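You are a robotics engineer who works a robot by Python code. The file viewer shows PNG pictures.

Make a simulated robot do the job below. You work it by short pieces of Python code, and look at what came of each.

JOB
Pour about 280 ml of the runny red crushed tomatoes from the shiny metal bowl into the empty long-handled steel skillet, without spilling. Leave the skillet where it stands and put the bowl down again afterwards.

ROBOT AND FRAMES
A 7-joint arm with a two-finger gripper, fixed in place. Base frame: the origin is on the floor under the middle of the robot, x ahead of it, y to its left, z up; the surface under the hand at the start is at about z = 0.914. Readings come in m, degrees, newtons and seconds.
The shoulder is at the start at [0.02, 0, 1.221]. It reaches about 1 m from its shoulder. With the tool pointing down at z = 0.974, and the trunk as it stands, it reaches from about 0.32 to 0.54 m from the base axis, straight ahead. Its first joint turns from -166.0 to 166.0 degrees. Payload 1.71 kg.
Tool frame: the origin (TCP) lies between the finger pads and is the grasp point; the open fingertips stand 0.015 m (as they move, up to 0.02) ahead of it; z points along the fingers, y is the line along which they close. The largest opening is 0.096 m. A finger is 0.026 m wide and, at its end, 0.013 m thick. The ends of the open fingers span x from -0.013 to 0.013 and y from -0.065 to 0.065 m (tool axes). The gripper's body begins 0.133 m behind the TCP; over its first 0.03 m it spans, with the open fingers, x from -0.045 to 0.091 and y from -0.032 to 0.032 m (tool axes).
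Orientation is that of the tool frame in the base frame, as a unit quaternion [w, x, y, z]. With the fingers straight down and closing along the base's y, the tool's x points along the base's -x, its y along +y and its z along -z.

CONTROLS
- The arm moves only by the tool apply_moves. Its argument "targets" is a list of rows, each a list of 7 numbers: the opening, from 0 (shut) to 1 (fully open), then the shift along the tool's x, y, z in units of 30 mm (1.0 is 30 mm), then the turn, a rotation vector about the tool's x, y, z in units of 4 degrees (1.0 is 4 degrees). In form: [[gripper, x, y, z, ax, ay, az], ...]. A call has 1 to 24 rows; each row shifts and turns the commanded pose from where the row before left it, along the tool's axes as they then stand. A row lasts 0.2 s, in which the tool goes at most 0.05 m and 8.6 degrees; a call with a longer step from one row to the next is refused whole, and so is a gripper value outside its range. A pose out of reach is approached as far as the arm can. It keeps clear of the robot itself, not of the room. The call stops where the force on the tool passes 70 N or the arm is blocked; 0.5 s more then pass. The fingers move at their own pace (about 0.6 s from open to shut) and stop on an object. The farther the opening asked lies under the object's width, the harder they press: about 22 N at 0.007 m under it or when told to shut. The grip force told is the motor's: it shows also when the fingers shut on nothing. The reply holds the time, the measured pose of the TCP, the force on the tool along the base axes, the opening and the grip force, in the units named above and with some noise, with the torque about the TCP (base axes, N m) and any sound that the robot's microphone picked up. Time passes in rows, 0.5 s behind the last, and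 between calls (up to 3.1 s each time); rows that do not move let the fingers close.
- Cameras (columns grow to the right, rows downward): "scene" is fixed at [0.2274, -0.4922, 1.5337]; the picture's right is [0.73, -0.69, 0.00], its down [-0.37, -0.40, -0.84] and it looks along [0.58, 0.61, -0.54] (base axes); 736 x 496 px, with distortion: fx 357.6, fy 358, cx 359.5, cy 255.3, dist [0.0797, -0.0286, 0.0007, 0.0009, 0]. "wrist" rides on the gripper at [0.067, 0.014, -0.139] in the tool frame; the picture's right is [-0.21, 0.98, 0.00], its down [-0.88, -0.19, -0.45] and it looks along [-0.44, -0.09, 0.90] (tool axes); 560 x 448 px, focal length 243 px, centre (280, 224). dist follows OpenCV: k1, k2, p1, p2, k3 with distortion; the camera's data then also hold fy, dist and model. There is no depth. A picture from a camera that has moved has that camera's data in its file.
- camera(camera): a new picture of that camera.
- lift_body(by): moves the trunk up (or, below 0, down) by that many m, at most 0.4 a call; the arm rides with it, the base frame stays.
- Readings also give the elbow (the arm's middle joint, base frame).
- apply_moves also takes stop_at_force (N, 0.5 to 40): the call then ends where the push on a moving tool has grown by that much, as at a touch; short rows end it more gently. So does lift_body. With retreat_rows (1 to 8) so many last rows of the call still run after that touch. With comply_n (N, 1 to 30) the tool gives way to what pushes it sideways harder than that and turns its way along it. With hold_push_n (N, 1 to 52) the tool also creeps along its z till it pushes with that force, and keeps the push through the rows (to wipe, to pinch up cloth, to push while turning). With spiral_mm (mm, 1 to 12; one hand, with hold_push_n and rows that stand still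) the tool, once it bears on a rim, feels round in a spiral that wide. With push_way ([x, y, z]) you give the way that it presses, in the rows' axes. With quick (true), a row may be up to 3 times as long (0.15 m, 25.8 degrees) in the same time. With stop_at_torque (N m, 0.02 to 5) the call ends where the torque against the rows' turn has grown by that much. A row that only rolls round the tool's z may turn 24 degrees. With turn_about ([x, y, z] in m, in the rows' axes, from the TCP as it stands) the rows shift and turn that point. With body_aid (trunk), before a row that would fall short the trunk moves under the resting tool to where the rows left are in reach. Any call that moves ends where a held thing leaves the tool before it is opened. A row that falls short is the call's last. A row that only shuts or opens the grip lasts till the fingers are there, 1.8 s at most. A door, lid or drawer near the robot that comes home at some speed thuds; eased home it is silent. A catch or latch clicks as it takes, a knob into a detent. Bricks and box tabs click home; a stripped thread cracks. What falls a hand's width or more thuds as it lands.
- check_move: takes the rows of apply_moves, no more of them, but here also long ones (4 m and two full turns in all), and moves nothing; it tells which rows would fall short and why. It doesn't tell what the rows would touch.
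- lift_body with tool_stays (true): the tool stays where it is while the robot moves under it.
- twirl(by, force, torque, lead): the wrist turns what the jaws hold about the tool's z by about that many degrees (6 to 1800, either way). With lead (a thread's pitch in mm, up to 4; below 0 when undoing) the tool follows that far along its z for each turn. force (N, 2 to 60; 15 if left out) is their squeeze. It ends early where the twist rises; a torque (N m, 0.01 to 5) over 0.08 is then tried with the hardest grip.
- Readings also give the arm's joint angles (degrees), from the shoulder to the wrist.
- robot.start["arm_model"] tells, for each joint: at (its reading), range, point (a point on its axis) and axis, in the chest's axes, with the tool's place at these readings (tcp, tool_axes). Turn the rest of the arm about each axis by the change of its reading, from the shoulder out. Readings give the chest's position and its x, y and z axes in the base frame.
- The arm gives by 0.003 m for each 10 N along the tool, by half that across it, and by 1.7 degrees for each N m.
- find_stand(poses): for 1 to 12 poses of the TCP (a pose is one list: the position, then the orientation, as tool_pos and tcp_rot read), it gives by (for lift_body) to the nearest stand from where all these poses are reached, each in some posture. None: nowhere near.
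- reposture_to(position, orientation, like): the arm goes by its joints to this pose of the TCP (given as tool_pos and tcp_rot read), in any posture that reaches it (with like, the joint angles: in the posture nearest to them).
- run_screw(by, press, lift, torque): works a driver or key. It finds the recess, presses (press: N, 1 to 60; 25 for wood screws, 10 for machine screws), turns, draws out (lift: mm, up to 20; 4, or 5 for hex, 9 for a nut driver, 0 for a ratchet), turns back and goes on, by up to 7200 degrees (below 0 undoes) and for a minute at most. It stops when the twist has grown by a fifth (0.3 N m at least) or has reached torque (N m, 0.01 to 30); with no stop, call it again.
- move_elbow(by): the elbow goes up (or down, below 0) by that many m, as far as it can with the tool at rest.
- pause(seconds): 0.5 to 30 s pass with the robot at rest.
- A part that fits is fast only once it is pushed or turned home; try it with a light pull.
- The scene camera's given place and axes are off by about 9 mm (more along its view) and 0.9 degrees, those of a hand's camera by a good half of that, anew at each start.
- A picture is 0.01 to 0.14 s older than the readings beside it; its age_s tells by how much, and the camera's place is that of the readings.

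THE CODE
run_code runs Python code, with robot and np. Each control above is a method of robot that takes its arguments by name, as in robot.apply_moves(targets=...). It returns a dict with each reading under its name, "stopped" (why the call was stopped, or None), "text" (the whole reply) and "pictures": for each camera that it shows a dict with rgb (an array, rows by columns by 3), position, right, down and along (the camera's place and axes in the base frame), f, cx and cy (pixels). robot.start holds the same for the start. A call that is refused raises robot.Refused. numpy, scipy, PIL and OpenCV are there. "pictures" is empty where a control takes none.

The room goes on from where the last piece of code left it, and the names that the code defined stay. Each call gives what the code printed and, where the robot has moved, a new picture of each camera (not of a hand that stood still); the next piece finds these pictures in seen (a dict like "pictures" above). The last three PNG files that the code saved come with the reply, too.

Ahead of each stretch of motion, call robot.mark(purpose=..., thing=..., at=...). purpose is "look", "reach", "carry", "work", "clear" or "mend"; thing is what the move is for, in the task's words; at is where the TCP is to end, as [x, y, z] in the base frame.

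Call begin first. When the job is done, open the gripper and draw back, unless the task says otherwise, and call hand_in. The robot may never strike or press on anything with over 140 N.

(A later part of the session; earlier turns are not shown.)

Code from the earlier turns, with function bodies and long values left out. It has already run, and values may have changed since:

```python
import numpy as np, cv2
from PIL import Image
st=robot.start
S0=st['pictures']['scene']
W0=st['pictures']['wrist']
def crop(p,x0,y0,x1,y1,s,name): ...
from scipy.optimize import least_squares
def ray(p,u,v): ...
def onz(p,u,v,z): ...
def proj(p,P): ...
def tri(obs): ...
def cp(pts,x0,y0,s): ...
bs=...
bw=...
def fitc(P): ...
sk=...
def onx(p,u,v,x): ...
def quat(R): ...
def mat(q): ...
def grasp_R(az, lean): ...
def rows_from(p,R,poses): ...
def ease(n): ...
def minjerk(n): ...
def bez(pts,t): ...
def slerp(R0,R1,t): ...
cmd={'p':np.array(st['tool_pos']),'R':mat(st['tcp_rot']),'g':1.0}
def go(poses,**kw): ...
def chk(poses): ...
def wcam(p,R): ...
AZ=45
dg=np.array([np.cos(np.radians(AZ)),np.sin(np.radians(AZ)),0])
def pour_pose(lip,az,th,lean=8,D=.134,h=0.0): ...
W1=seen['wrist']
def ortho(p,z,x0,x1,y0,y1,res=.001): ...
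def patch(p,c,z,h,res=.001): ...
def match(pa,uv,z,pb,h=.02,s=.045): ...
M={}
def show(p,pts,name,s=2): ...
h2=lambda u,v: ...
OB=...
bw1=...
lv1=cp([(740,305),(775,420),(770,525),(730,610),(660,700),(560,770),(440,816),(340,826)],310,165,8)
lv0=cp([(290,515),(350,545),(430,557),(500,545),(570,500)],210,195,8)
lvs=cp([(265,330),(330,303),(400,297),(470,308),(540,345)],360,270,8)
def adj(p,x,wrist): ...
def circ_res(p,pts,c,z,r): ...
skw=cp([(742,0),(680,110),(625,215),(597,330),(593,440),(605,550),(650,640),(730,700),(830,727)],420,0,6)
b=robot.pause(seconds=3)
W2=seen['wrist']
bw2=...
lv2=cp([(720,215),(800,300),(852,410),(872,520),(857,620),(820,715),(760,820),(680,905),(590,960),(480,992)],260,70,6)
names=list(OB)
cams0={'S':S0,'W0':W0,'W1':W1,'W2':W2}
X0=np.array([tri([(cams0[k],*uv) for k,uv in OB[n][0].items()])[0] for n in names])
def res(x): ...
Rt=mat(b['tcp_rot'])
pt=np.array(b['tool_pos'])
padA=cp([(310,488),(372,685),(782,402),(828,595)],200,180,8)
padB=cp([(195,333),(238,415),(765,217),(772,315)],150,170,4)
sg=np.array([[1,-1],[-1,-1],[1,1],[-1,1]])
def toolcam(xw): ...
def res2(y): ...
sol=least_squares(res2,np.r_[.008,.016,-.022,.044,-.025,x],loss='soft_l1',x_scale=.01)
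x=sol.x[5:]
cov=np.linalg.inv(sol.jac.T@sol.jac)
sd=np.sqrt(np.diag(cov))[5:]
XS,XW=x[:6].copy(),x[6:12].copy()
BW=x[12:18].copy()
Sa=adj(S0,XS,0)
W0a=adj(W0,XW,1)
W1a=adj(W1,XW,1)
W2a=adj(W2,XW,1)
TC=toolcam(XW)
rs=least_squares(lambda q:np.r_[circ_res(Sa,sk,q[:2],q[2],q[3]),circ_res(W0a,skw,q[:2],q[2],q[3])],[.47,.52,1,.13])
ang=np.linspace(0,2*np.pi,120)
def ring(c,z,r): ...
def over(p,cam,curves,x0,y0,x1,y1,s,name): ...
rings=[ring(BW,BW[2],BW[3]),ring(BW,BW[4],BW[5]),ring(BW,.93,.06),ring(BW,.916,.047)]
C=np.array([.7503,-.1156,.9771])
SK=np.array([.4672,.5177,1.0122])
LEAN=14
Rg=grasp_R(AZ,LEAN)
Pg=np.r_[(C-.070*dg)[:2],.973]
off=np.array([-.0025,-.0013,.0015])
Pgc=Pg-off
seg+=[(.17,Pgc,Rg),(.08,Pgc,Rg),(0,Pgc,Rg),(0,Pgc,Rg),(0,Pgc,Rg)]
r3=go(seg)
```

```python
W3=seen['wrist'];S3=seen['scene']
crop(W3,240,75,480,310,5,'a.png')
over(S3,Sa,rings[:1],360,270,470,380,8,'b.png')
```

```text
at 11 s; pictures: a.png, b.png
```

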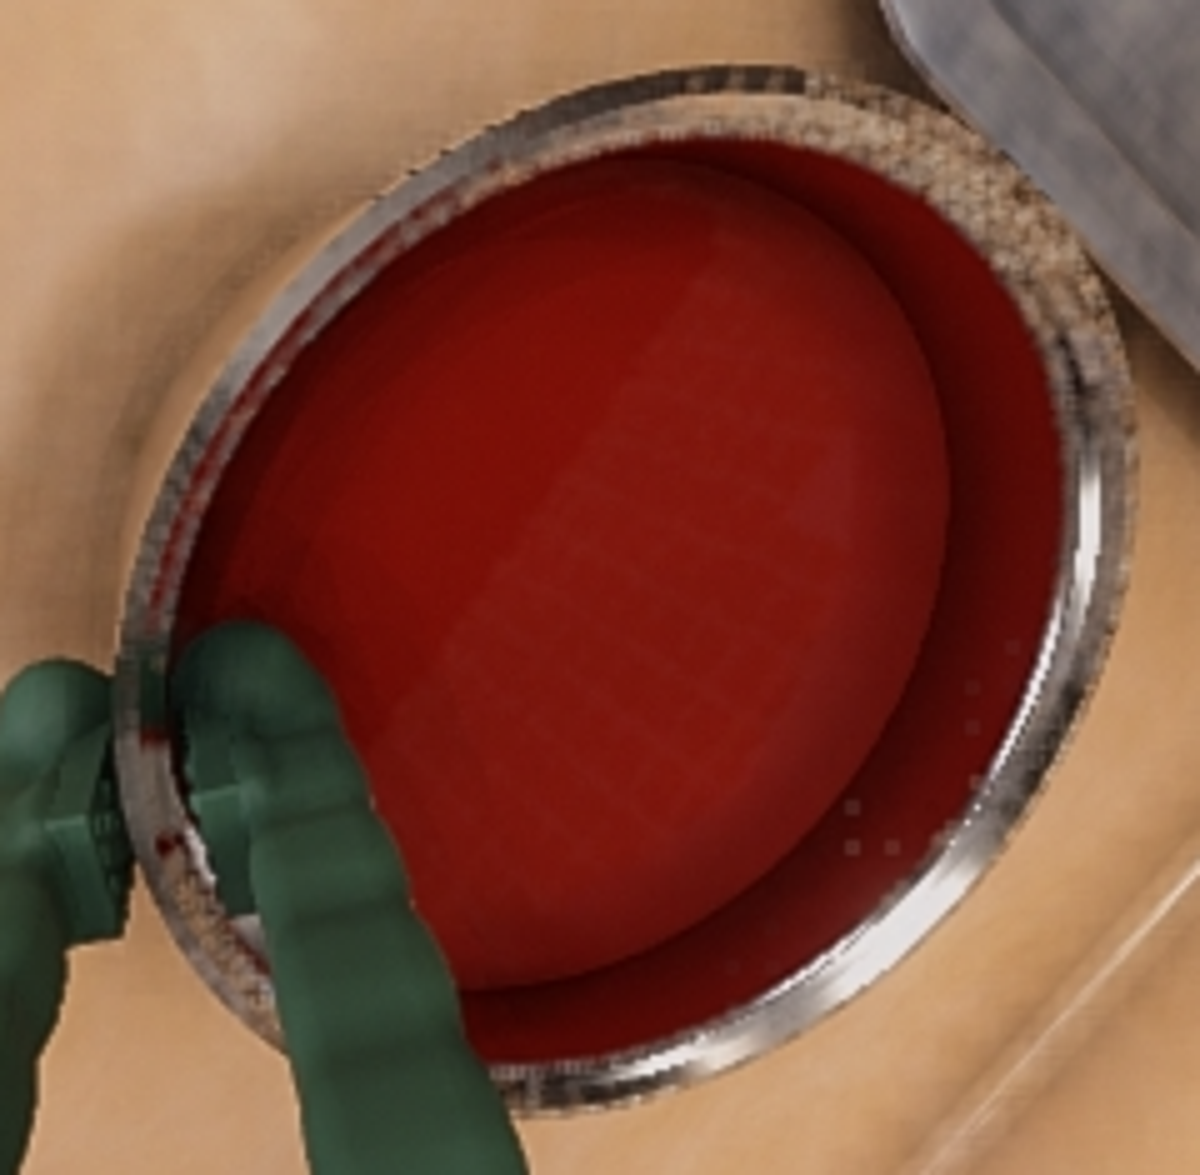

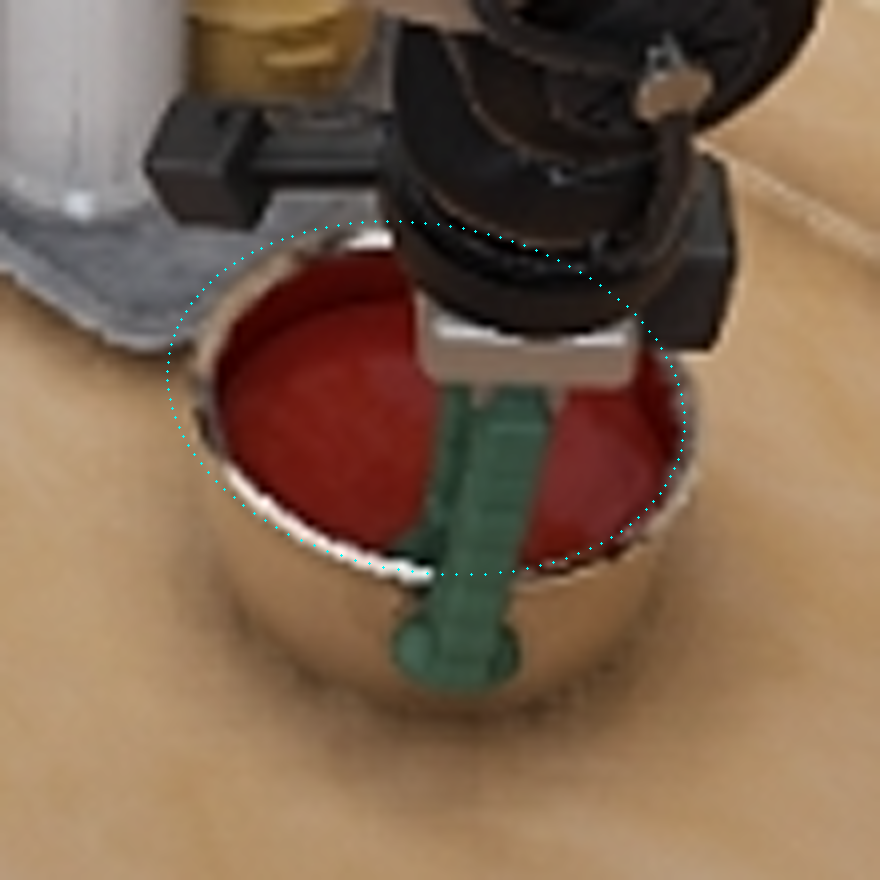

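```python
def fit_rim(pts,rad=.0727,init=None):
    def f(q):
        n=np.array([q[3],q[4],-1.]);n/=np.linalg.norm(n);o=[]
        for u,v in pts:
            d=ray(TC,u,v);t=((q[:3]-TC['position'])@n)/(d@n);P=TC['position']+t*d
            o.append((np.linalg.norm(P-q[:3])-rad)/t*TC['f'])
        return o
    s=least_squares(f,init if init is not None else [0,.068,.013,0,.24],x_scale=[.01]*3+[.1]*2)
    n=np.array([s.x[3],s.x[4],-1.]);n/=np.linalg.norm(n)
    return s.x[:3],n,np.std(s.fun)
def world(r,c,n):
    R=mat(r['tcp_rot']);cw=np.array(r['tool_pos'])+R@c;nw=R@n
    d=R[:,1].copy();d[2]=0;d/=np.linalg.norm(d);s=np.array([-d[1],d[0],0])
    return cw.round(4),round(np.degrees(np.arctan2(nw@d,nw[2])),2),round(np.degrees(np.arctan2(nw@s,nw[2])),2)
rim3=cp([(115,660),(130,570),(170,470),(240,350),(320,250),(420,168),(520,108),(620,75),(740,63),(850,80),(950,118),(1040,192),(1105,285),(1136,400),(1138,520),(1115,640),(1065,760),(990,868),(890,970),(780,1050),(660,1100),(560,1117),(250,1020),(180,925),(135,840)],240,75,5)
c3,n3,e=fit_rim(rim3);print(c3.round(4),n3.round(3),e,world(r3,c3,n3))
lv3=cp([(680,165),(780,198),(870,268),(925,360),(948,480),(935,600),(890,712),(815,820),(720,910),(610,968),(490,990)],240,75,5)
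def level(r,pts,c,n,rfun):
    # intersect rays with the bowl's inner wall; give points in base frame and depth under the rim
    R=mat(r['tcp_rot']);o=[]
    from scipy.optimize import brentq
    for u,v in pts:
        d=ray(TC,u,v)
        def g(t):
            P=TC['position']+t*d-c;h=-P@n;return np.linalg.norm(P+h*n)-rfun(h)
        ts=np.linspace(.12,.32,200);gs=np.array([g(t) for t in ts]);i=np.where((gs[:-1]<0)&(gs[1:]>=0))[0]
        if len(i)==0: continue
        t=brentq(g,ts[i[-1]],ts[i[-1]+1]);P=TC['position']+t*d
        o.append([*(np.array(r['tool_pos'])+R@P),-(P-c)@n])
    return np.array(o)
print(level(r3,lv3,c3,n3,lambda h:.066-.065*h).round(4))
```

```text
[-0.0086  0.0655  0.0095] [ 0.002  0.201 -0.98 ] 0.5309478721283555 (array([ 0.7544, -0.1245,  0.978 ]), np.float64(-1.52), np.float64(0.0))
[[ 0.7289 -0.0652  0.9513  0.0273]
 [ 0.7438 -0.0606  0.9529  0.026 ]
 [ 0.7618 -0.06    0.9542  0.0251]
 [ 0.779  -0.0643  0.9546  0.0249]
 [ 0.7963 -0.0748  0.9546  0.0251]
 [ 0.8093 -0.0897  0.9545  0.0251]
 [ 0.8171 -0.1078  0.954   0.0255]
 [ 0.819  -0.1294  0.9537  0.0254]
 [ 0.8133 -0.151   0.9545  0.024 ]
 [ 0.8009 -0.1692  0.9549  0.0231]
 [ 0.7827 -0.1822  0.9546  0.0229]]
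at 11 s; pictures: none, as the robot has not moved
```

```python
robot.mark(purpose="carry",thing="shiny metal bowl",at=[.50,.42,1.10])
Pl=Pgc+[-.002,0,.022]
r4=go([(0,bez([Pgc,Pl],t),Rg) for t in ease(5)])
w1=robot.pause(seconds=5);print(w1['text'])
```

```text
time: 12.7
tool_pos: [0.6988, -0.1653, 0.9924]
tcp_rot: [0.043, 0.381, 0.917, 0.109]
force: [-0.4, 0.1, -7.5]
torque: [-0.28, 0.31, 0.0]
width: 0.0062
grip_force: 21.4
joint angles: [17.5, 55.3, -2.4, 70.1, 19.2, 49.3, 14.3]
elbow: [0.3571, -0.1053, 1.4163]
joints allow a turn about the tool's z of: [170.0, -220.0]
trunk travel left (down, up): [-0.3, 0.086]
chest position: [0.0214, 0.0007, 1.2211]
chest axes: [[0.9998, -0.0001, -0.0174], [0.0001, 1.0, 0.0], [0.0174, 0.0, 0.9998]]
err mm [-2.5 -1.5 -1.1] deg(tool) [0.54 0.21 0.15]
time: 17.7
tool_pos: [0.6998, -0.1668, 0.9935]
tcp_rot: [0.044, 0.381, 0.917, 0.109]
force: [-0.1, 0.3, -6.7]
mean force: [-0.09, -0.01, -6.64]
torque: [-0.28, 0.34, -0.03]
width: 0.0062
grip_force: 21.2
joint angles: [17.5, 55.2, -2.4, 70.1, 19.2, 49.4, 14.4]
elbow: [0.3571, -0.1041, 1.4191]
trunk travel left (down, up): [-0.3, 0.086]
chest position: [0.0212, 0.0006, 1.2211]
chest axes: [[0.9999, 0.0, -0.0173], [0.0, 1.0, 0.0001], [0.0173, -0.0001, 0.9999]]
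at 18 s; pictures: scene, wrist
```

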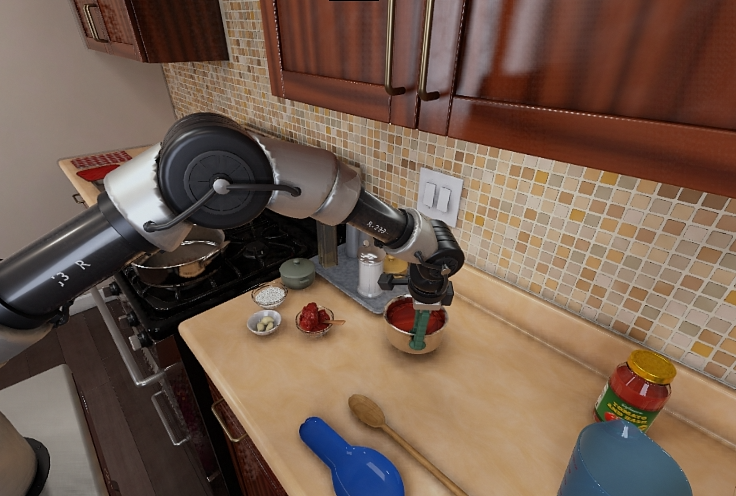

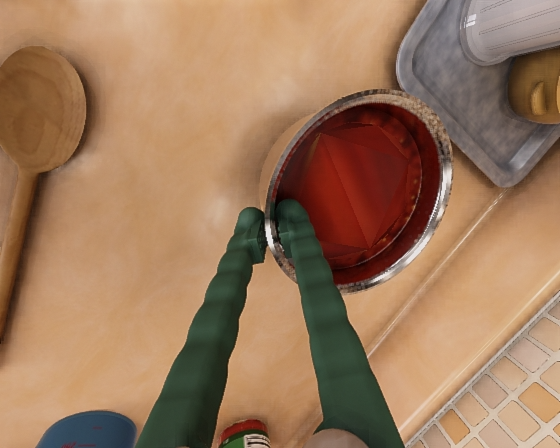

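```python
W4=seen['wrist'];S4=seen['scene']
crop(W4,240,75,480,310,5,'a.png')
crop(S4,360,270,470,380,8,'b.png')
```

```text
at 18 s; pictures: a.png, b.png
```

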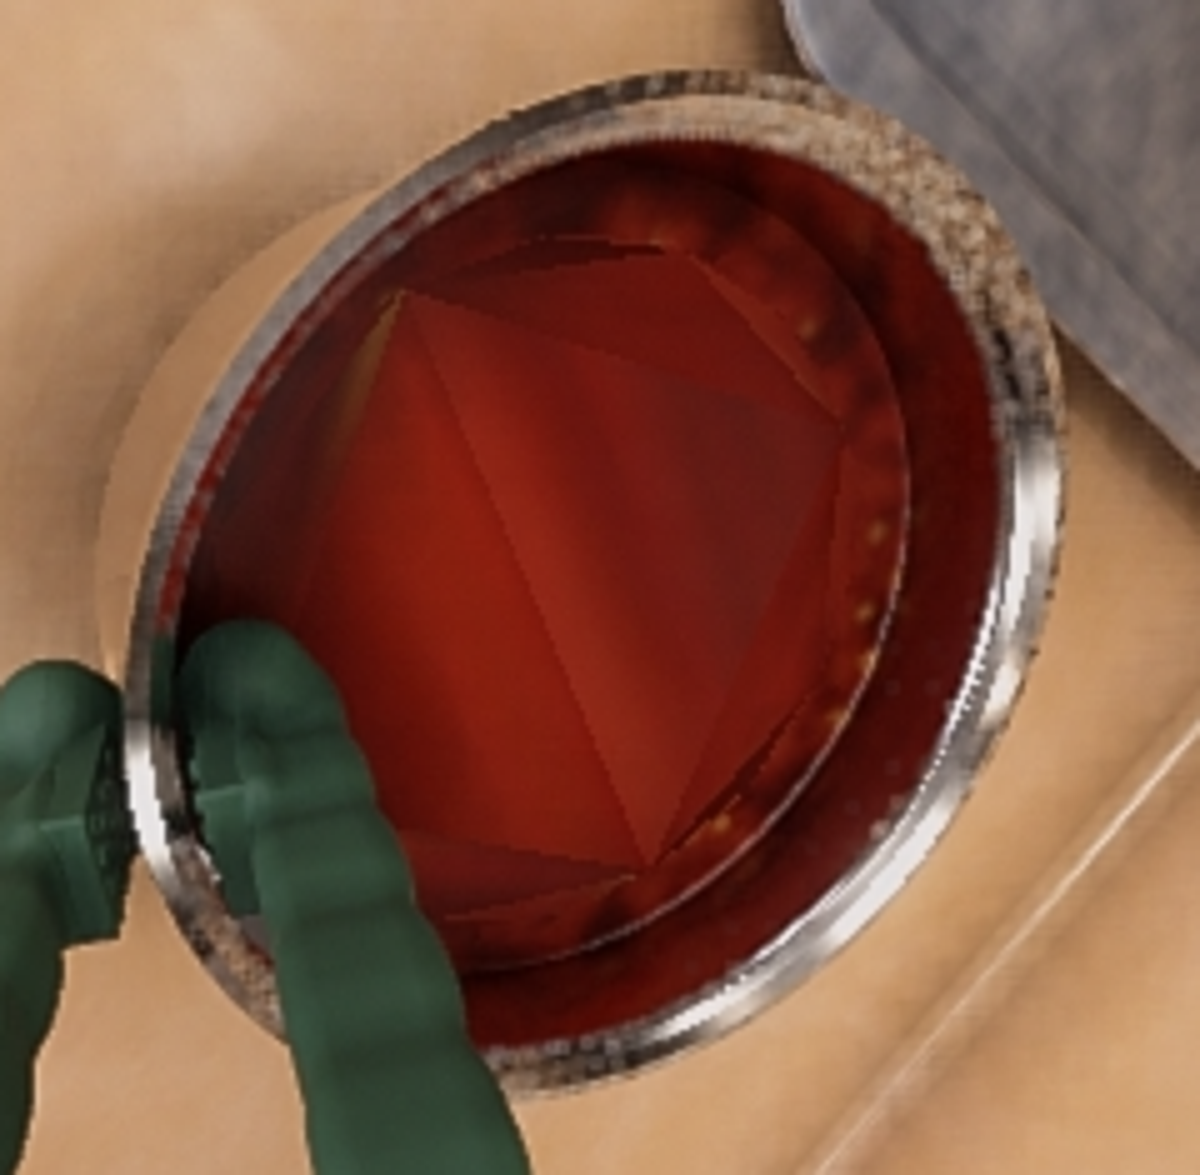

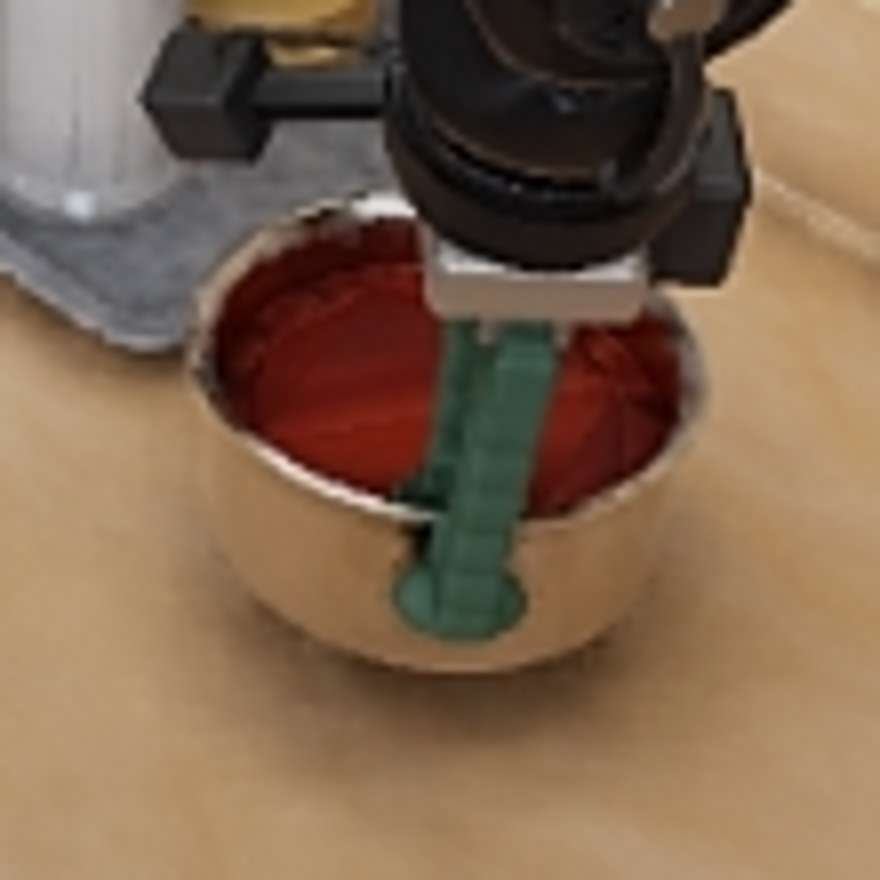

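```python
rim4=cp([(125,700),(135,600),(175,470),(240,350),(320,250),(420,165),(520,108),(620,77),(720,68),(830,85),(920,135),(1000,215),(1050,320),(1067,440),(1058,580),(1025,700),(965,825),(880,935),(770,1028),(660,1083),(560,1100),(250,1010),(180,925),(135,835)],240,75,5)
c4,n4,e=fit_rim(rim4);print(c4.round(4),n4.round(3),e,world(w1,c4,n4))
lv4=cp([(680,165),(770,215),(850,295),(897,400),(910,500),(893,620),(845,720),(770,825),(680,905),(590,952),(490,969)],240,75,5)
print(level(w1,lv4,c4,n4,lambda h:.066-.065*h).round(4))
cw=np.array(w1['tool_pos'])+mat(w1['tcp_rot'])@c4;nw=mat(w1['tcp_rot'])@n4
def ring3(c,n,r,h=0):
    a=np.cross(n,[1,0,0]);a/=np.linalg.norm(a);b_=np.cross(n,a)
    return c-h*n+r*(np.outer(np.cos(ang),a)+np.outer(np.sin(ang),b_))
cur=lambda c,n:[ring3(c,n,.0727),ring3(c,n,.064,.045),ring3(c,n,.062,.055),ring3(c,n,.056,.063)]
over(S4,Sa,cur(cw,nw),360,270,470,380,8,'b.png');over(W4,TC,cur(c4,n4),240,75,480,310,5,'a.png')
print('lowest',min(c[:,2].min() for c in cur(cw,nw)))
```

```text
[-0.0085  0.0652  0.0143] [ 0.017  0.29  -0.957] 0.6983669580405026 (array([ 0.7531, -0.1258,  0.9948]), np.float64(3.36), np.float64(0.83))
[[ 0.7267 -0.0673  0.9739  0.0187]
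 [ 0.7454 -0.0628  0.9696  0.0221]
 [ 0.7647 -0.0636  0.9696  0.0217]
 [ 0.7832 -0.0702  0.9696  0.0214]
 [ 0.797  -0.0803  0.9698  0.0212]
 [ 0.8093 -0.0965  0.9701  0.0214]
 [ 0.8155 -0.1141  0.969   0.0233]
 [ 0.8161 -0.1362  0.9692  0.0241]
 [ 0.8096 -0.1564  0.9701  0.0245]
 [ 0.7989 -0.1715  0.9706  0.0252]
 [ 0.7843 -0.1828  0.969   0.0278]]
lowest 0.9285625355633558
at 18 s; pictures: b.png, a.png
```

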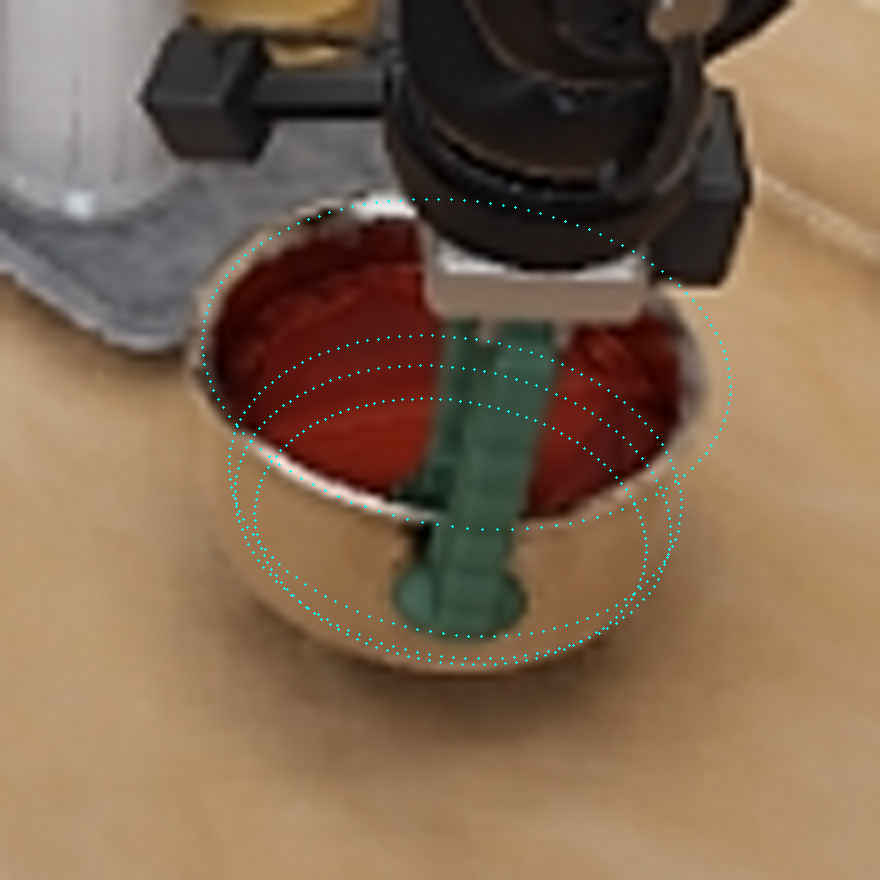

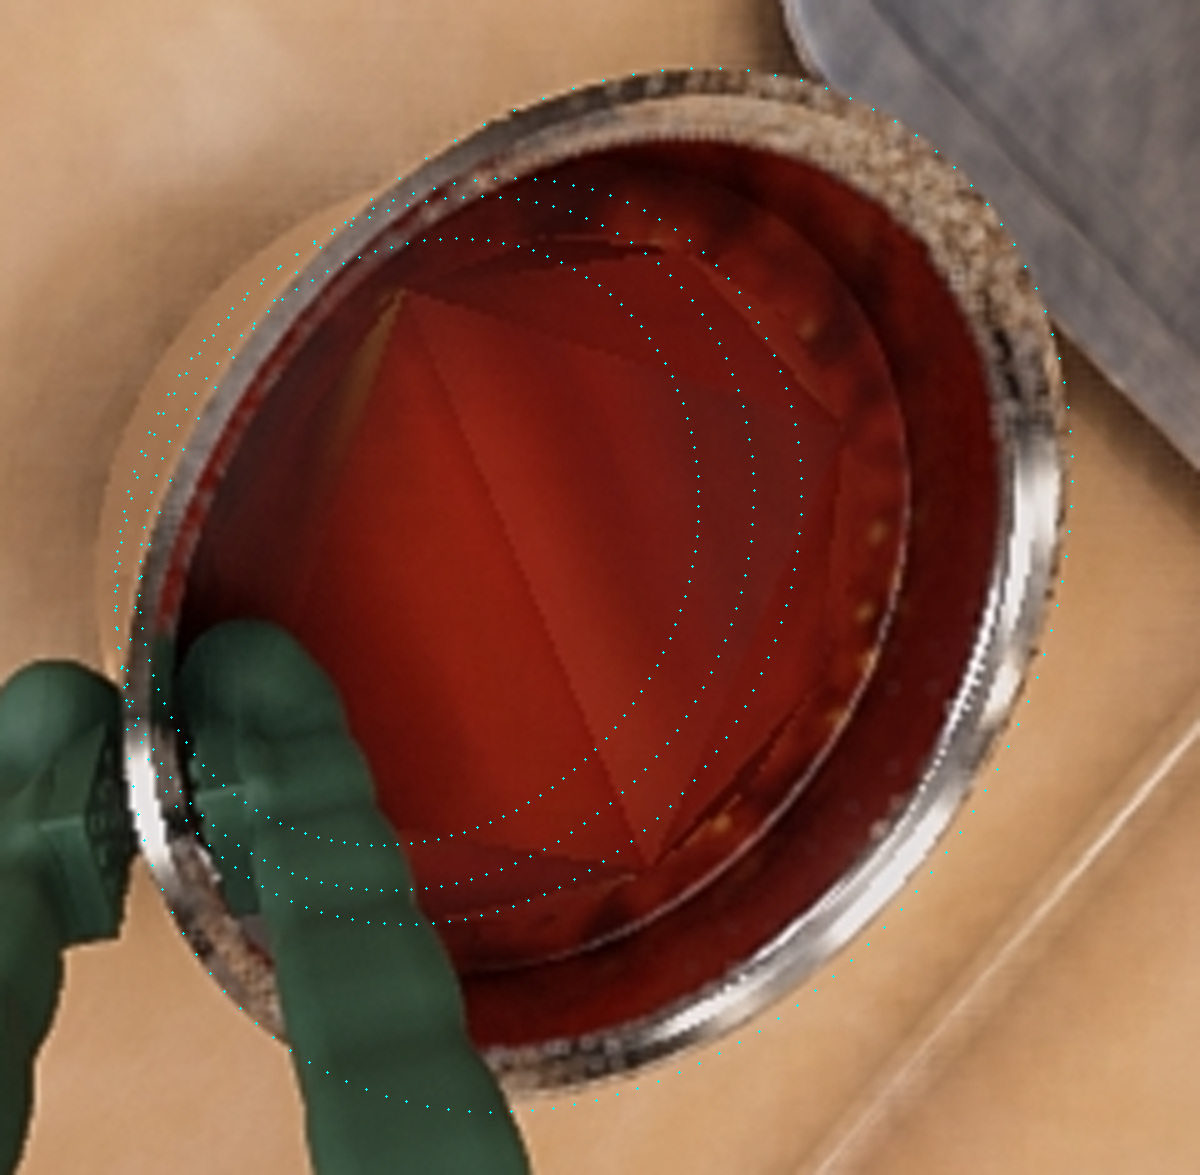

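```python
from scipy.ndimage import map_coordinates,gaussian_filter1d
def edges(p,cam,c,n,rad=.0727,w=2.5):
    cu=proj(cam,ring3(c,n,rad))[:-1];t=np.roll(cu,-1,0)-np.roll(cu,1,0);nn=np.c_[t[:,1],-t[:,0]];nn/=np.linalg.norm(nn,axis=1)[:,None]
    if ((cu-cu.mean(0))*nn).sum()<0: nn=-nn
    im=p['rgb'].astype(float);s=np.arange(-w-1,w+1.01,.25);o=[]
    for q,m in zip(cu,nn):
        pts=q+s[:,None]*m;v=np.stack([map_coordinates(im[...,k],[pts[:,1],pts[:,0]],order=1) for k in range(3)],1)
        if (v[:,1]>v[:,0]+5).any(): continue
        g=np.linalg.norm(np.gradient(gaussian_filter1d(v,2,axis=0),axis=0),axis=1)[4:-4];i=g.argmax()
        if g[i]>3 and 0<i<len(g)-1: o.append(pts[4+i])
    return np.array(o)
def fit_rim(pts,rad=.0727,init=None):
    def f(q):
        n=np.array([q[3],q[4],-1.]);n/=np.linalg.norm(n)
        D=np.array([ray(TC,u,v) for u,v in pts]);t=((q[:3]-TC['position'])@n)/(D@n);P=TC['position']+t[:,None]*D
        return (np.linalg.norm(P-q[:3],axis=1)-rad)/t*TC['f']
    s=least_squares(f,init if init is not None else [0,.068,.013,0,.3],x_scale=[.01]*3+[.1]*2,loss='cauchy',f_scale=.5)
    n=np.array([s.x[3],s.x[4],-1.]);n/=np.linalg.norm(n)
    return s.x[:3],n,np.median(abs(s.fun))
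def autofit(p,c,n,rad=.0727):
    for w in(3,2,1.5):
        e=edges(p,TC,c,n,rad,w);c,n,er=fit_rim(e,rad,[*c,-n[0]/n[2],-n[1]/n[2]])
    return c,n,er,len(e)
Rt=mat(b['tcp_rot']);pt=np.array(b['tool_pos'])
for rad in(.0727,.072,.071):
  for nm,p,rr,c,n in(('W2',W2,b,Rt.T@(C-pt),Rt.T@[0,0,1]),('W3',W3,r3,c3,n3),('W4',W4,w1,c4,n4)):
    c,n,er,k=autofit(p,c,n,rad);print(rad,nm,c.round(4),n.round(3),round(er,2),k,world(rr,c,n))
c4,n4,_,_=autofit(W4,c4,n4)
cw=np.array(w1['tool_pos'])+mat(w1['tcp_rot'])@c4;nw=mat(w1['tcp_rot'])@n4
tip=np.array(w1['tool_pos'])+(mat(w1['tcp_rot'])@np.array([[-.013,-.009,.013],[.013,-.009,.013],[0,-.009,.02]]).T).T
over(S4,Sa,cur(cw,nw)+[tip],360,270,470,380,8,'b.png');over(W4,TC,cur(c4,n4),240,75,480,310,5,'a.png')
print(proj(Sa,tip),cp([(395,600),(527,600),(460,640)],360,270,8))
```

```text
0.0727 W2 [-0.0033  0.0706  0.0639] [-0.029  0.203 -0.979] 0.3 92 (array([ 0.7514, -0.117 ,  0.976 ]), np.float64(-1.03), np.float64(-1.47))
0.0727 W3 [-0.0088  0.0648  0.0092] [-0.025  0.201 -0.979] 0.28 93 (array([ 0.754 , -0.1252,  0.9782]), np.float64(-1.55), np.float64(-1.52))
0.0727 W4 [-0.0088  0.0646  0.0156] [-0.023  0.282 -0.959] 0.16 94 (array([ 0.7531, -0.1261,  0.9934]), np.float64(2.89), np.float64(-1.44))
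0.072 W2 [-0.0027  0.0701  0.0618] [-0.032  0.208 -0.978] 0.31 93 (array([ 0.7502, -0.1172,  0.978 ]), np.float64(-0.77), np.float64(-1.62))
0.072 W3 [-0.0081  0.0643  0.0078] [-0.024  0.2   -0.979] 0.3 93 (array([ 0.753 , -0.1252,  0.9795]), np.float64(-1.58), np.float64(-1.5))
0.072 W4 [-0.0081  0.0641  0.014 ] [-0.01   0.3   -0.954] 0.19 88 (array([ 0.752 , -0.1262,  0.9948]), np.float64(3.94), np.float64(-0.7))
0.071 W2 [-0.0014  0.0707  0.0635] [ 0.031  0.218 -0.975] 0.26 83 (array([ 0.7501, -0.1156,  0.9765]), np.float64(-0.17), np.float64(1.99))
0.071 W3 [-0.0099  0.0659  0.0104] [-0.005  0.205 -0.979] 0.12 83 (array([ 0.7558, -0.125 ,  0.9773]), np.float64(-1.3), np.float64(-0.41))
0.071 W4 [-0.0099  0.0658  0.0166] [-0.007  0.288 -0.958] 0.19 89 (array([ 0.7548, -0.1259,  0.9926]), np.float64(3.23), np.float64(-0.53))
[[422.23109439 342.77933875]
 [409.72429204 342.30219068]
 [415.62291733 344.27355051]] [(408.9375, 344.5625), (425.4375, 344.5625), (417.0625, 349.5625)]
at 18 s; pictures: b.png, a.png
```

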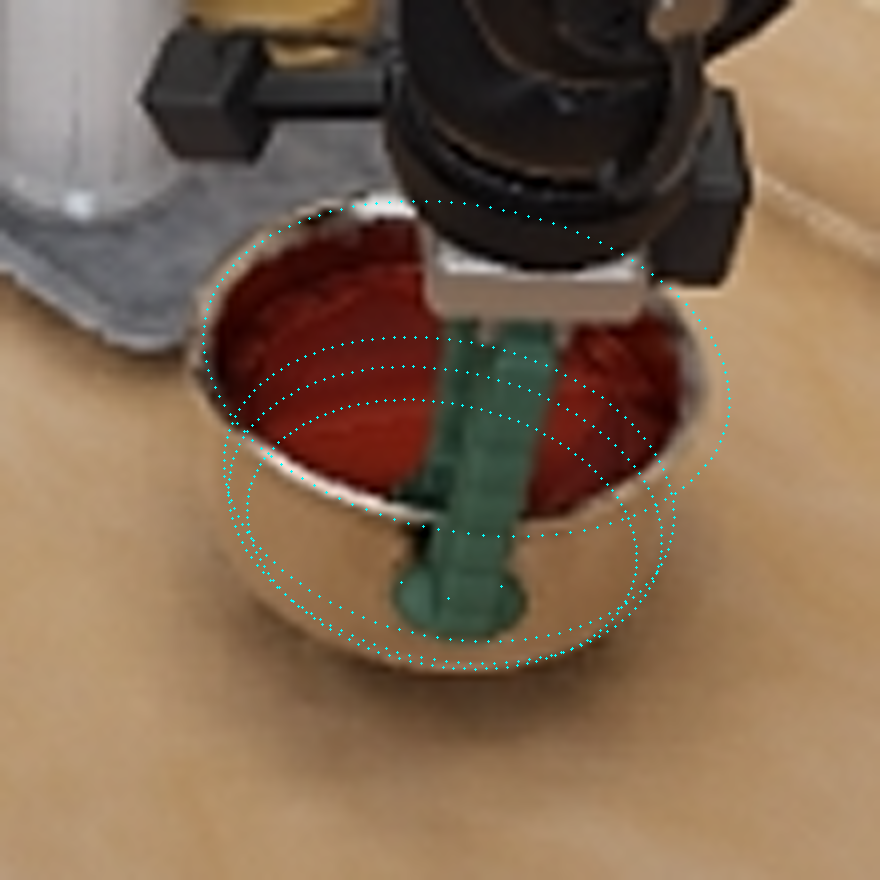

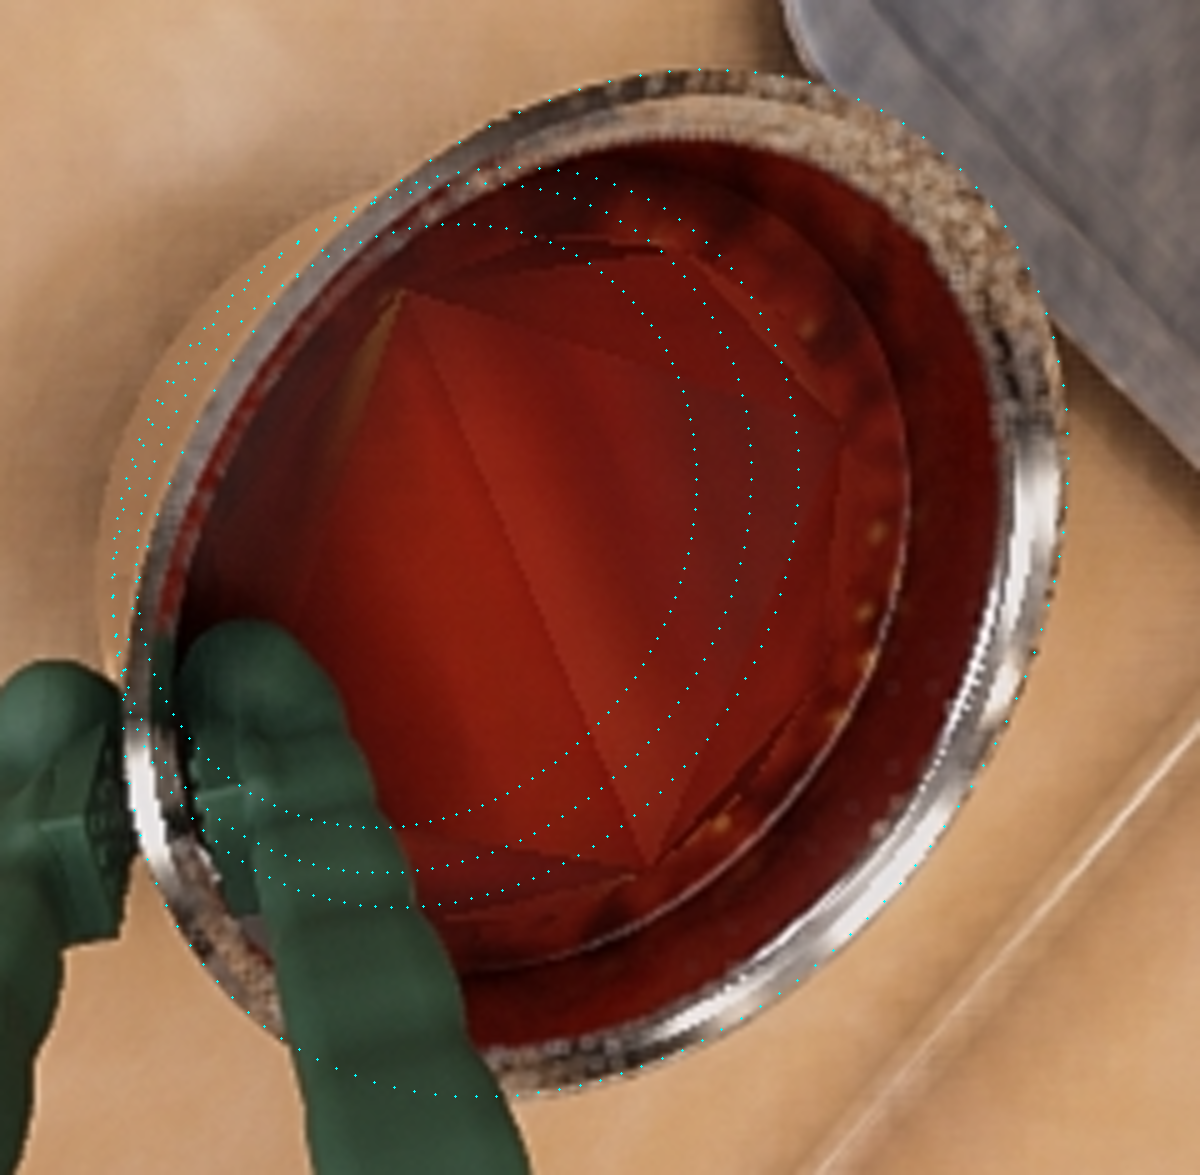

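```python
sil=[(Sa,C,np.array([0,0,1.]),cp([(235,610),(290,665),(370,693),(450,700),(530,682),(600,635),(635,575)],360,270,8)),
(W1a,C,np.array([0,0,1.]),cp([(125,300),(160,255),(220,205),(300,162),(400,140),(480,143),(560,170)],310,165,8)),
(W0a,C,np.array([0,0,1.]),cp([(270,235),(330,190),(420,168),(500,182),(570,230)],210,195,8)),
(W2a,C,np.array([0,0,1.]),cp([(68,620),(80,510),(110,420)],260,70,6)),
(TC,c4,n4,cp([(97,600),(103,500),(135,400),(190,315),(260,250),(330,205)],240,75,5))]
def sdf(rr,h,rb,rc,H,s=.03):
    rw=rb+s*(H-h);a=rr-(rw-rc);b_=h-(H-rc)
    return np.hypot(np.maximum(a,0),np.maximum(b_,0))+np.minimum(np.maximum(a,b_),0)-rc
def f(q):
    o=[]
    for cam,c,n,pts in sil:
        for u,v in pts:
            d=ray(cam,u,v);P=cam['position']+np.linspace(.1,1.1,3000)[:,None]*d-c;h=-P@n;rr=np.linalg.norm(P+h[:,None]*n,axis=1);m=h>.02
            o.append(sdf(rr[m],h[m],*q).min()*1e3)
    return np.r_[o,(q[2]-.063)*1e3]
s=least_squares(f,[.064,.012,.063],x_scale=.001,diff_step=1e-3);print(s.x,s.fun.round(1))
rb,rc,H=s.x
g=np.arange(-.07,.07,.001)+.0005;hh=np.arange(0,.066,.0005)+.00025
GX,GY,GH=np.meshgrid(g,g,hh,indexing='ij');ins=sdf(np.hypot(GX,GY),GH,rb,rc,H)<-.0013
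gy,gh=GY[ins],GH[ins];dv=.001*.001*.0005*1e6
V0=(gh>.0246).sum()*dv;print('V0',V0,'full',len(gh)*dv)
def Vt(th):
    t=np.radians(th);z=-gy*np.sin(t)-gh*np.cos(t);return (z<-.067*np.sin(t)+.001*np.cos(t)).sum()*dv
for th in range(16,56,3): print(th,round(Vt(th)),round(V0-Vt(th)))
```

```text
[0.0642758  0.01189363 0.06335218] [-0.9  1.6  0.8  0.7  0.3  0.5  1.4 -1.2 -0.5 -0.1  0.4  0.4  0.4  0.
 -0.  -0.8 -0.9 -1.1 -2.  -0.6 -1.  -0.8  0.4  0.8  1.1  0.9  0.2  0.1
  0.4]
V0 467.284 full 787.552
16 550 -82
19 500 -33
22 449 18
25 396 71
28 344 123
31 296 172
34 254 213
37 218 249
40 187 281
43 160 307
46 136 331
49 116 351
52 98 370
55 82 386
at 18 s; pictures: none, as the robot has not moved
```

```python
print('helper',tri([(W0a,*cp([(625,735)],420,0,6)[0]),(Sa,*cp([(795,458)],70,150,5)[0])]))
print('sugar top',tri([(W0a,*cp([(265,455)],280,150,4)[0]),(Sa,*cp([(568,365)],230,160,4)[0])]))
LIP=np.array([-.007,.134,.036]);CB=np.array([-.007,.0646,.0156]);T0=17.3
def pose_lip(lip,az,th):
    R=grasp_R(az,T0-th);return np.array(lip)-R@LIP,R
def pose_c(c,az,th):
    R=grasp_R(az,T0-th);return np.array(c)-R@CB,R
AZP=128;dp=np.array([np.cos(np.radians(AZP)),np.sin(np.radians(AZP)),0])
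lip0=np.r_[SK[:2]-.005*dp[:2],1.112]
pe,Re=pose_lip(lip0,AZP,4);ce=pe+Re@CB;cs=cmd['p']+cmd['R']@CB
ctrl=[cs,cs+[-.07,.0,.07],[.56,-.02,1.115],[.55,.25,1.125],ce]
tt=np.linspace(0,1,400);pp=np.array([bez(ctrl,t) for t in tt]);L=np.r_[0,np.cumsum(np.linalg.norm(np.diff(pp,axis=0),axis=1))];print(L[-1])
n=24;u=np.arange(1,n+1)/n;sprof=.5*(1-np.cos(np.pi*u))*.7+.3*minjerk(n)
carry=[]
for s_ in sprof:
    c=bez(ctrl,np.interp(s_*L[-1],L,tt));carry.append((0,*pose_c(c,AZ+(AZP-AZ)*s_,3.3-1.2*np.sin(np.pi*s_)+.7*s_)))
prev=cmd['p']
for g_,p,R in carry:
    wr=p-.27*R[:,2];print((p+R@CB).round(3),'step',round(np.linalg.norm(p-prev),3),'wrist',wr.round(3),'cab',round(np.hypot(max(.66-wr[0],0),max(1.40-wr[2],0)),3));prev=p
chk(carry)
chk(carry[::3]+[(0,*pose_lip(np.r_[lip0[:2],z],AZP,th)) for th,z in((4,1.112),(18,1.07),(30,1.05),(42,1.045),(50,1.045))])
```

```text
helper (array([0.57049838, 0.40857165, 1.02457658]), [array([ 0.4, -0.5]), array([0.4, 0. ])])
sugar top (array([0.79034481, 0.06651259, 1.05179099]), [array([-0.3,  2.8]), array([-1.8,  1.5])])
0.6875402498207185
[ 0.752 -0.122  0.996] step 0.002 wrist [ 0.654 -0.21   1.257] cab 0.143
[ 0.747 -0.121  1.   ] step 0.007 wrist [ 0.65  -0.212  1.262] cab 0.139
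[ 0.737 -0.12   1.009] step 0.011 wrist [ 0.643 -0.213  1.27 ] cab 0.131
[ 0.724 -0.116  1.02 ] step 0.016 wrist [ 0.633 -0.213  1.281] cab 0.122
[ 0.707 -0.107  1.033] step 0.021 wrist [ 0.62  -0.209  1.294] cab 0.113
[ 0.686 -0.093  1.047] step 0.025 wrist [ 0.606 -0.2    1.308] cab 0.107
[ 0.664 -0.072  1.061] step 0.029 wrist [ 0.591 -0.184  1.321] cab 0.105
[ 0.642 -0.043  1.074] step 0.033 wrist [ 0.578 -0.162  1.334] cab 0.105
[ 0.622 -0.009  1.085] step 0.037 wrist [ 0.568 -0.133  1.345] cab 0.107
[0.603 0.031 1.094] step 0.04 wrist [ 0.562 -0.099  1.354] cab 0.108
[0.588 0.074 1.102] step 0.043 wrist [ 0.559 -0.059  1.361] cab 0.108
[0.574 0.119 1.108] step 0.045 wrist [ 0.559 -0.016  1.367] cab 0.106
[0.563 0.165 1.112] step 0.046 wrist [0.561 0.029 1.372] cab 0.103
[0.553 0.21  1.115] step 0.045 wrist [0.565 0.076 1.375] cab 0.098
[0.546 0.254 1.117] step 0.044 wrist [0.569 0.122 1.378] cab 0.093
[0.539 0.295 1.118] step 0.042 wrist [0.574 0.167 1.379] cab 0.089
[0.533 0.333 1.119] step 0.039 wrist [0.578 0.208 1.38 ] cab 0.084
[0.529 0.366 1.118] step 0.035 wrist [0.582 0.246 1.38 ] cab 0.081
[0.524 0.395 1.118] step 0.03 wrist [0.584 0.279 1.38 ] cab 0.078
[0.521 0.418 1.117] step 0.025 wrist [0.586 0.305 1.38 ] cab 0.076
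[0.518 0.436 1.117] step 0.019 wrist [0.587 0.326 1.38 ] cab 0.075
[0.516 0.448 1.116] step 0.013 wrist [0.588 0.34  1.379] cab 0.075
[0.515 0.455 1.116] step 0.007 wrist [0.588 0.349 1.379] cab 0.075
[0.515 0.457 1.116] step 0.002 wrist [0.588 0.351 1.379] cab 0.075
every row is in reach
every row is in reach
at 18 s; pictures: scene, wrist
```

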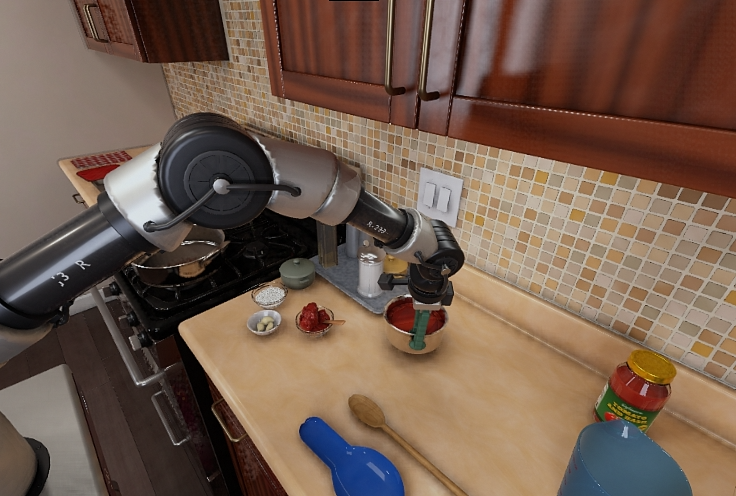

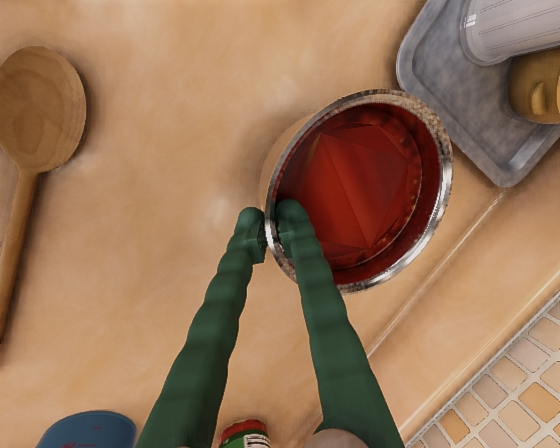

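```python
pw=onx(Sa,225,30,.995);d_=ray(Sa,142.5,62);cf=Sa['position']+d_*(pw[1]-Sa['position'][1])/d_[1];print('cabinet front',cf.round(3))
ctrl=[cs,cs+[-.09,-.005,.07],[.51,-.03,1.095],[.53,.25,1.125],ce]
pp=np.array([bez(ctrl,t) for t in tt]);L=np.r_[0,np.cumsum(np.linalg.norm(np.diff(pp,axis=0),axis=1))]
carry=[]
for s_ in sprof:
    c=bez(ctrl,np.interp(s_*L[-1],L,tt));carry.append((0,*pose_c(c,AZ+(AZP-AZ)*s_,3.3-1.2*np.sin(np.pi*s_)+.7*s_)))
WR=np.array([p-.27*R[:,2] for _,p,R in carry]);clr=np.hypot(np.maximum(cf[0]-WR[:,0],0),np.maximum(cf[2]-WR[:,2],0))
steps=np.linalg.norm(np.diff([cmd['p']]+[p for _,p,_ in carry],axis=0),axis=1)
print(clr.round(3),steps.max())
if clr[WR[:,1]<.3].min()>.075 and steps.max()<.05:
    robot.mark(purpose="carry",thing="shiny metal bowl",at=[float(v) for v in pe])
    r5=go(carry)
    w2=robot.pause(seconds=6);print(w2['text'])
```

```text
cabinet front [0.674 1.089 1.409]
[0.154 0.15  0.145 0.139 0.135 0.134 0.137 0.142 0.148 0.151 0.152 0.149
 0.143 0.136 0.128 0.119 0.112 0.105 0.1   0.096 0.093 0.092 0.091 0.091] 0.04702209038964691
time: 23.1
tool_pos: [0.5487, 0.4002, 1.1153]
tcp_rot: [-0.039, -0.323, 0.939, 0.108]
force: [0.4, -1.0, -6.0]
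torque: [-0.38, -0.26, -0.02]
width: 0.0066
grip_force: 21.7
joint angles: [-23.8, 48.1, 18.4, 65.3, -0.9, 67.9, -1.4]
elbow: [0.3104, 0.1435, 1.4631]
joints allow a turn about the tool's z of: [200.0, -190.0]
trunk travel left (down, up): [-0.3, 0.086]
chest position: [0.0207, 0.0016, 1.2197]
chest axes: [[0.9999, 0.0, -0.0168], [0.0, 1.0, -0.0003], [0.0168, 0.0003, 0.9999]]
err mm [-1.4  0.  -0.9] deg(tool) [0.11 0.19 0.06]
time: 29.1
tool_pos: [0.5492, 0.3999, 1.1157]
tcp_rot: [-0.04, -0.323, 0.94, 0.108]
force: [1.2, 0.8, -6.3]
mean force: [-0.04, 0.02, -6.55]
torque: [-0.36, -0.23, -0.02]
width: 0.0066
grip_force: 21.9
joint angles: [-23.8, 48.0, 18.4, 65.3, -0.9, 68.0, -1.4]
elbow: [0.3091, 0.1436, 1.4633]
trunk travel left (down, up): [-0.3, 0.086]
chest position: [0.021, 0.0016, 1.2197]
chest axes: [[0.9999, 0.0, -0.0171], [0.0, 1.0, -0.0004], [0.0171, 0.0004, 0.9999]]
at 29 s; pictures: scene, wrist
```

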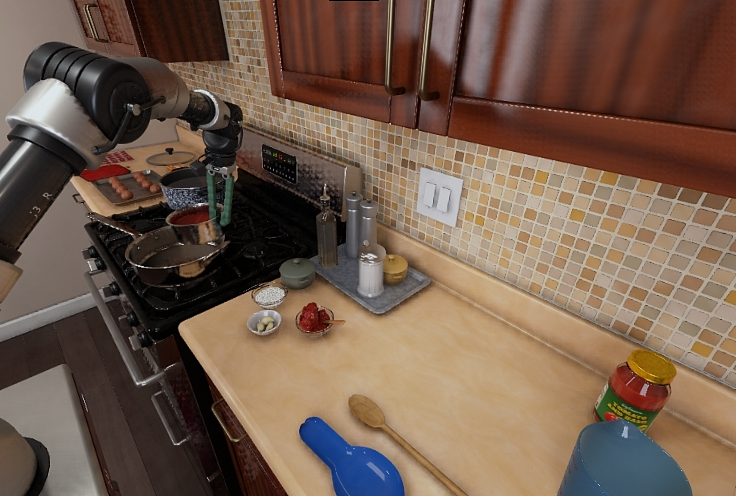

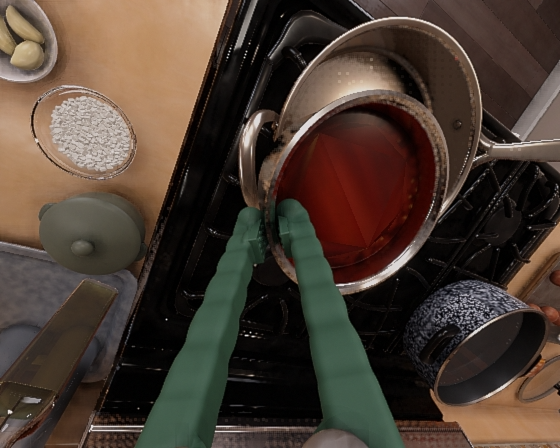

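```python
W5=seen['wrist'];S5=seen['scene'];W5a=adj(W5,XW,1)
c5,n5,er,k=autofit(W5,c4,n4);print(c5.round(4),n5.round(3),er,k,world(w2,c5,n5))
over(W5,W5a,[ring(SK,SK[2],.1268),np.array([[*SK[:2],.96]])],220,0,520,310,4,'a.png')
cw=np.array(w2['tool_pos'])+mat(w2['tcp_rot'])@c5;nw=mat(w2['tcp_rot'])@n5
over(S5,Sa,[ring3(cw,nw,.0727),ring(SK,SK[2],.1268)],100,150,270,300,6,'b.png')
crop(W5,240,75,480,310,5,'c.png')
```

```text
[-0.0087  0.0643  0.0165] [-0.008  0.314 -0.949] 0.14821319841704578 96 (array([0.5152, 0.4576, 1.1143]), np.float64(5.09), np.float64(-0.79))
at 29 s; pictures: a.png, b.png, c.png
```

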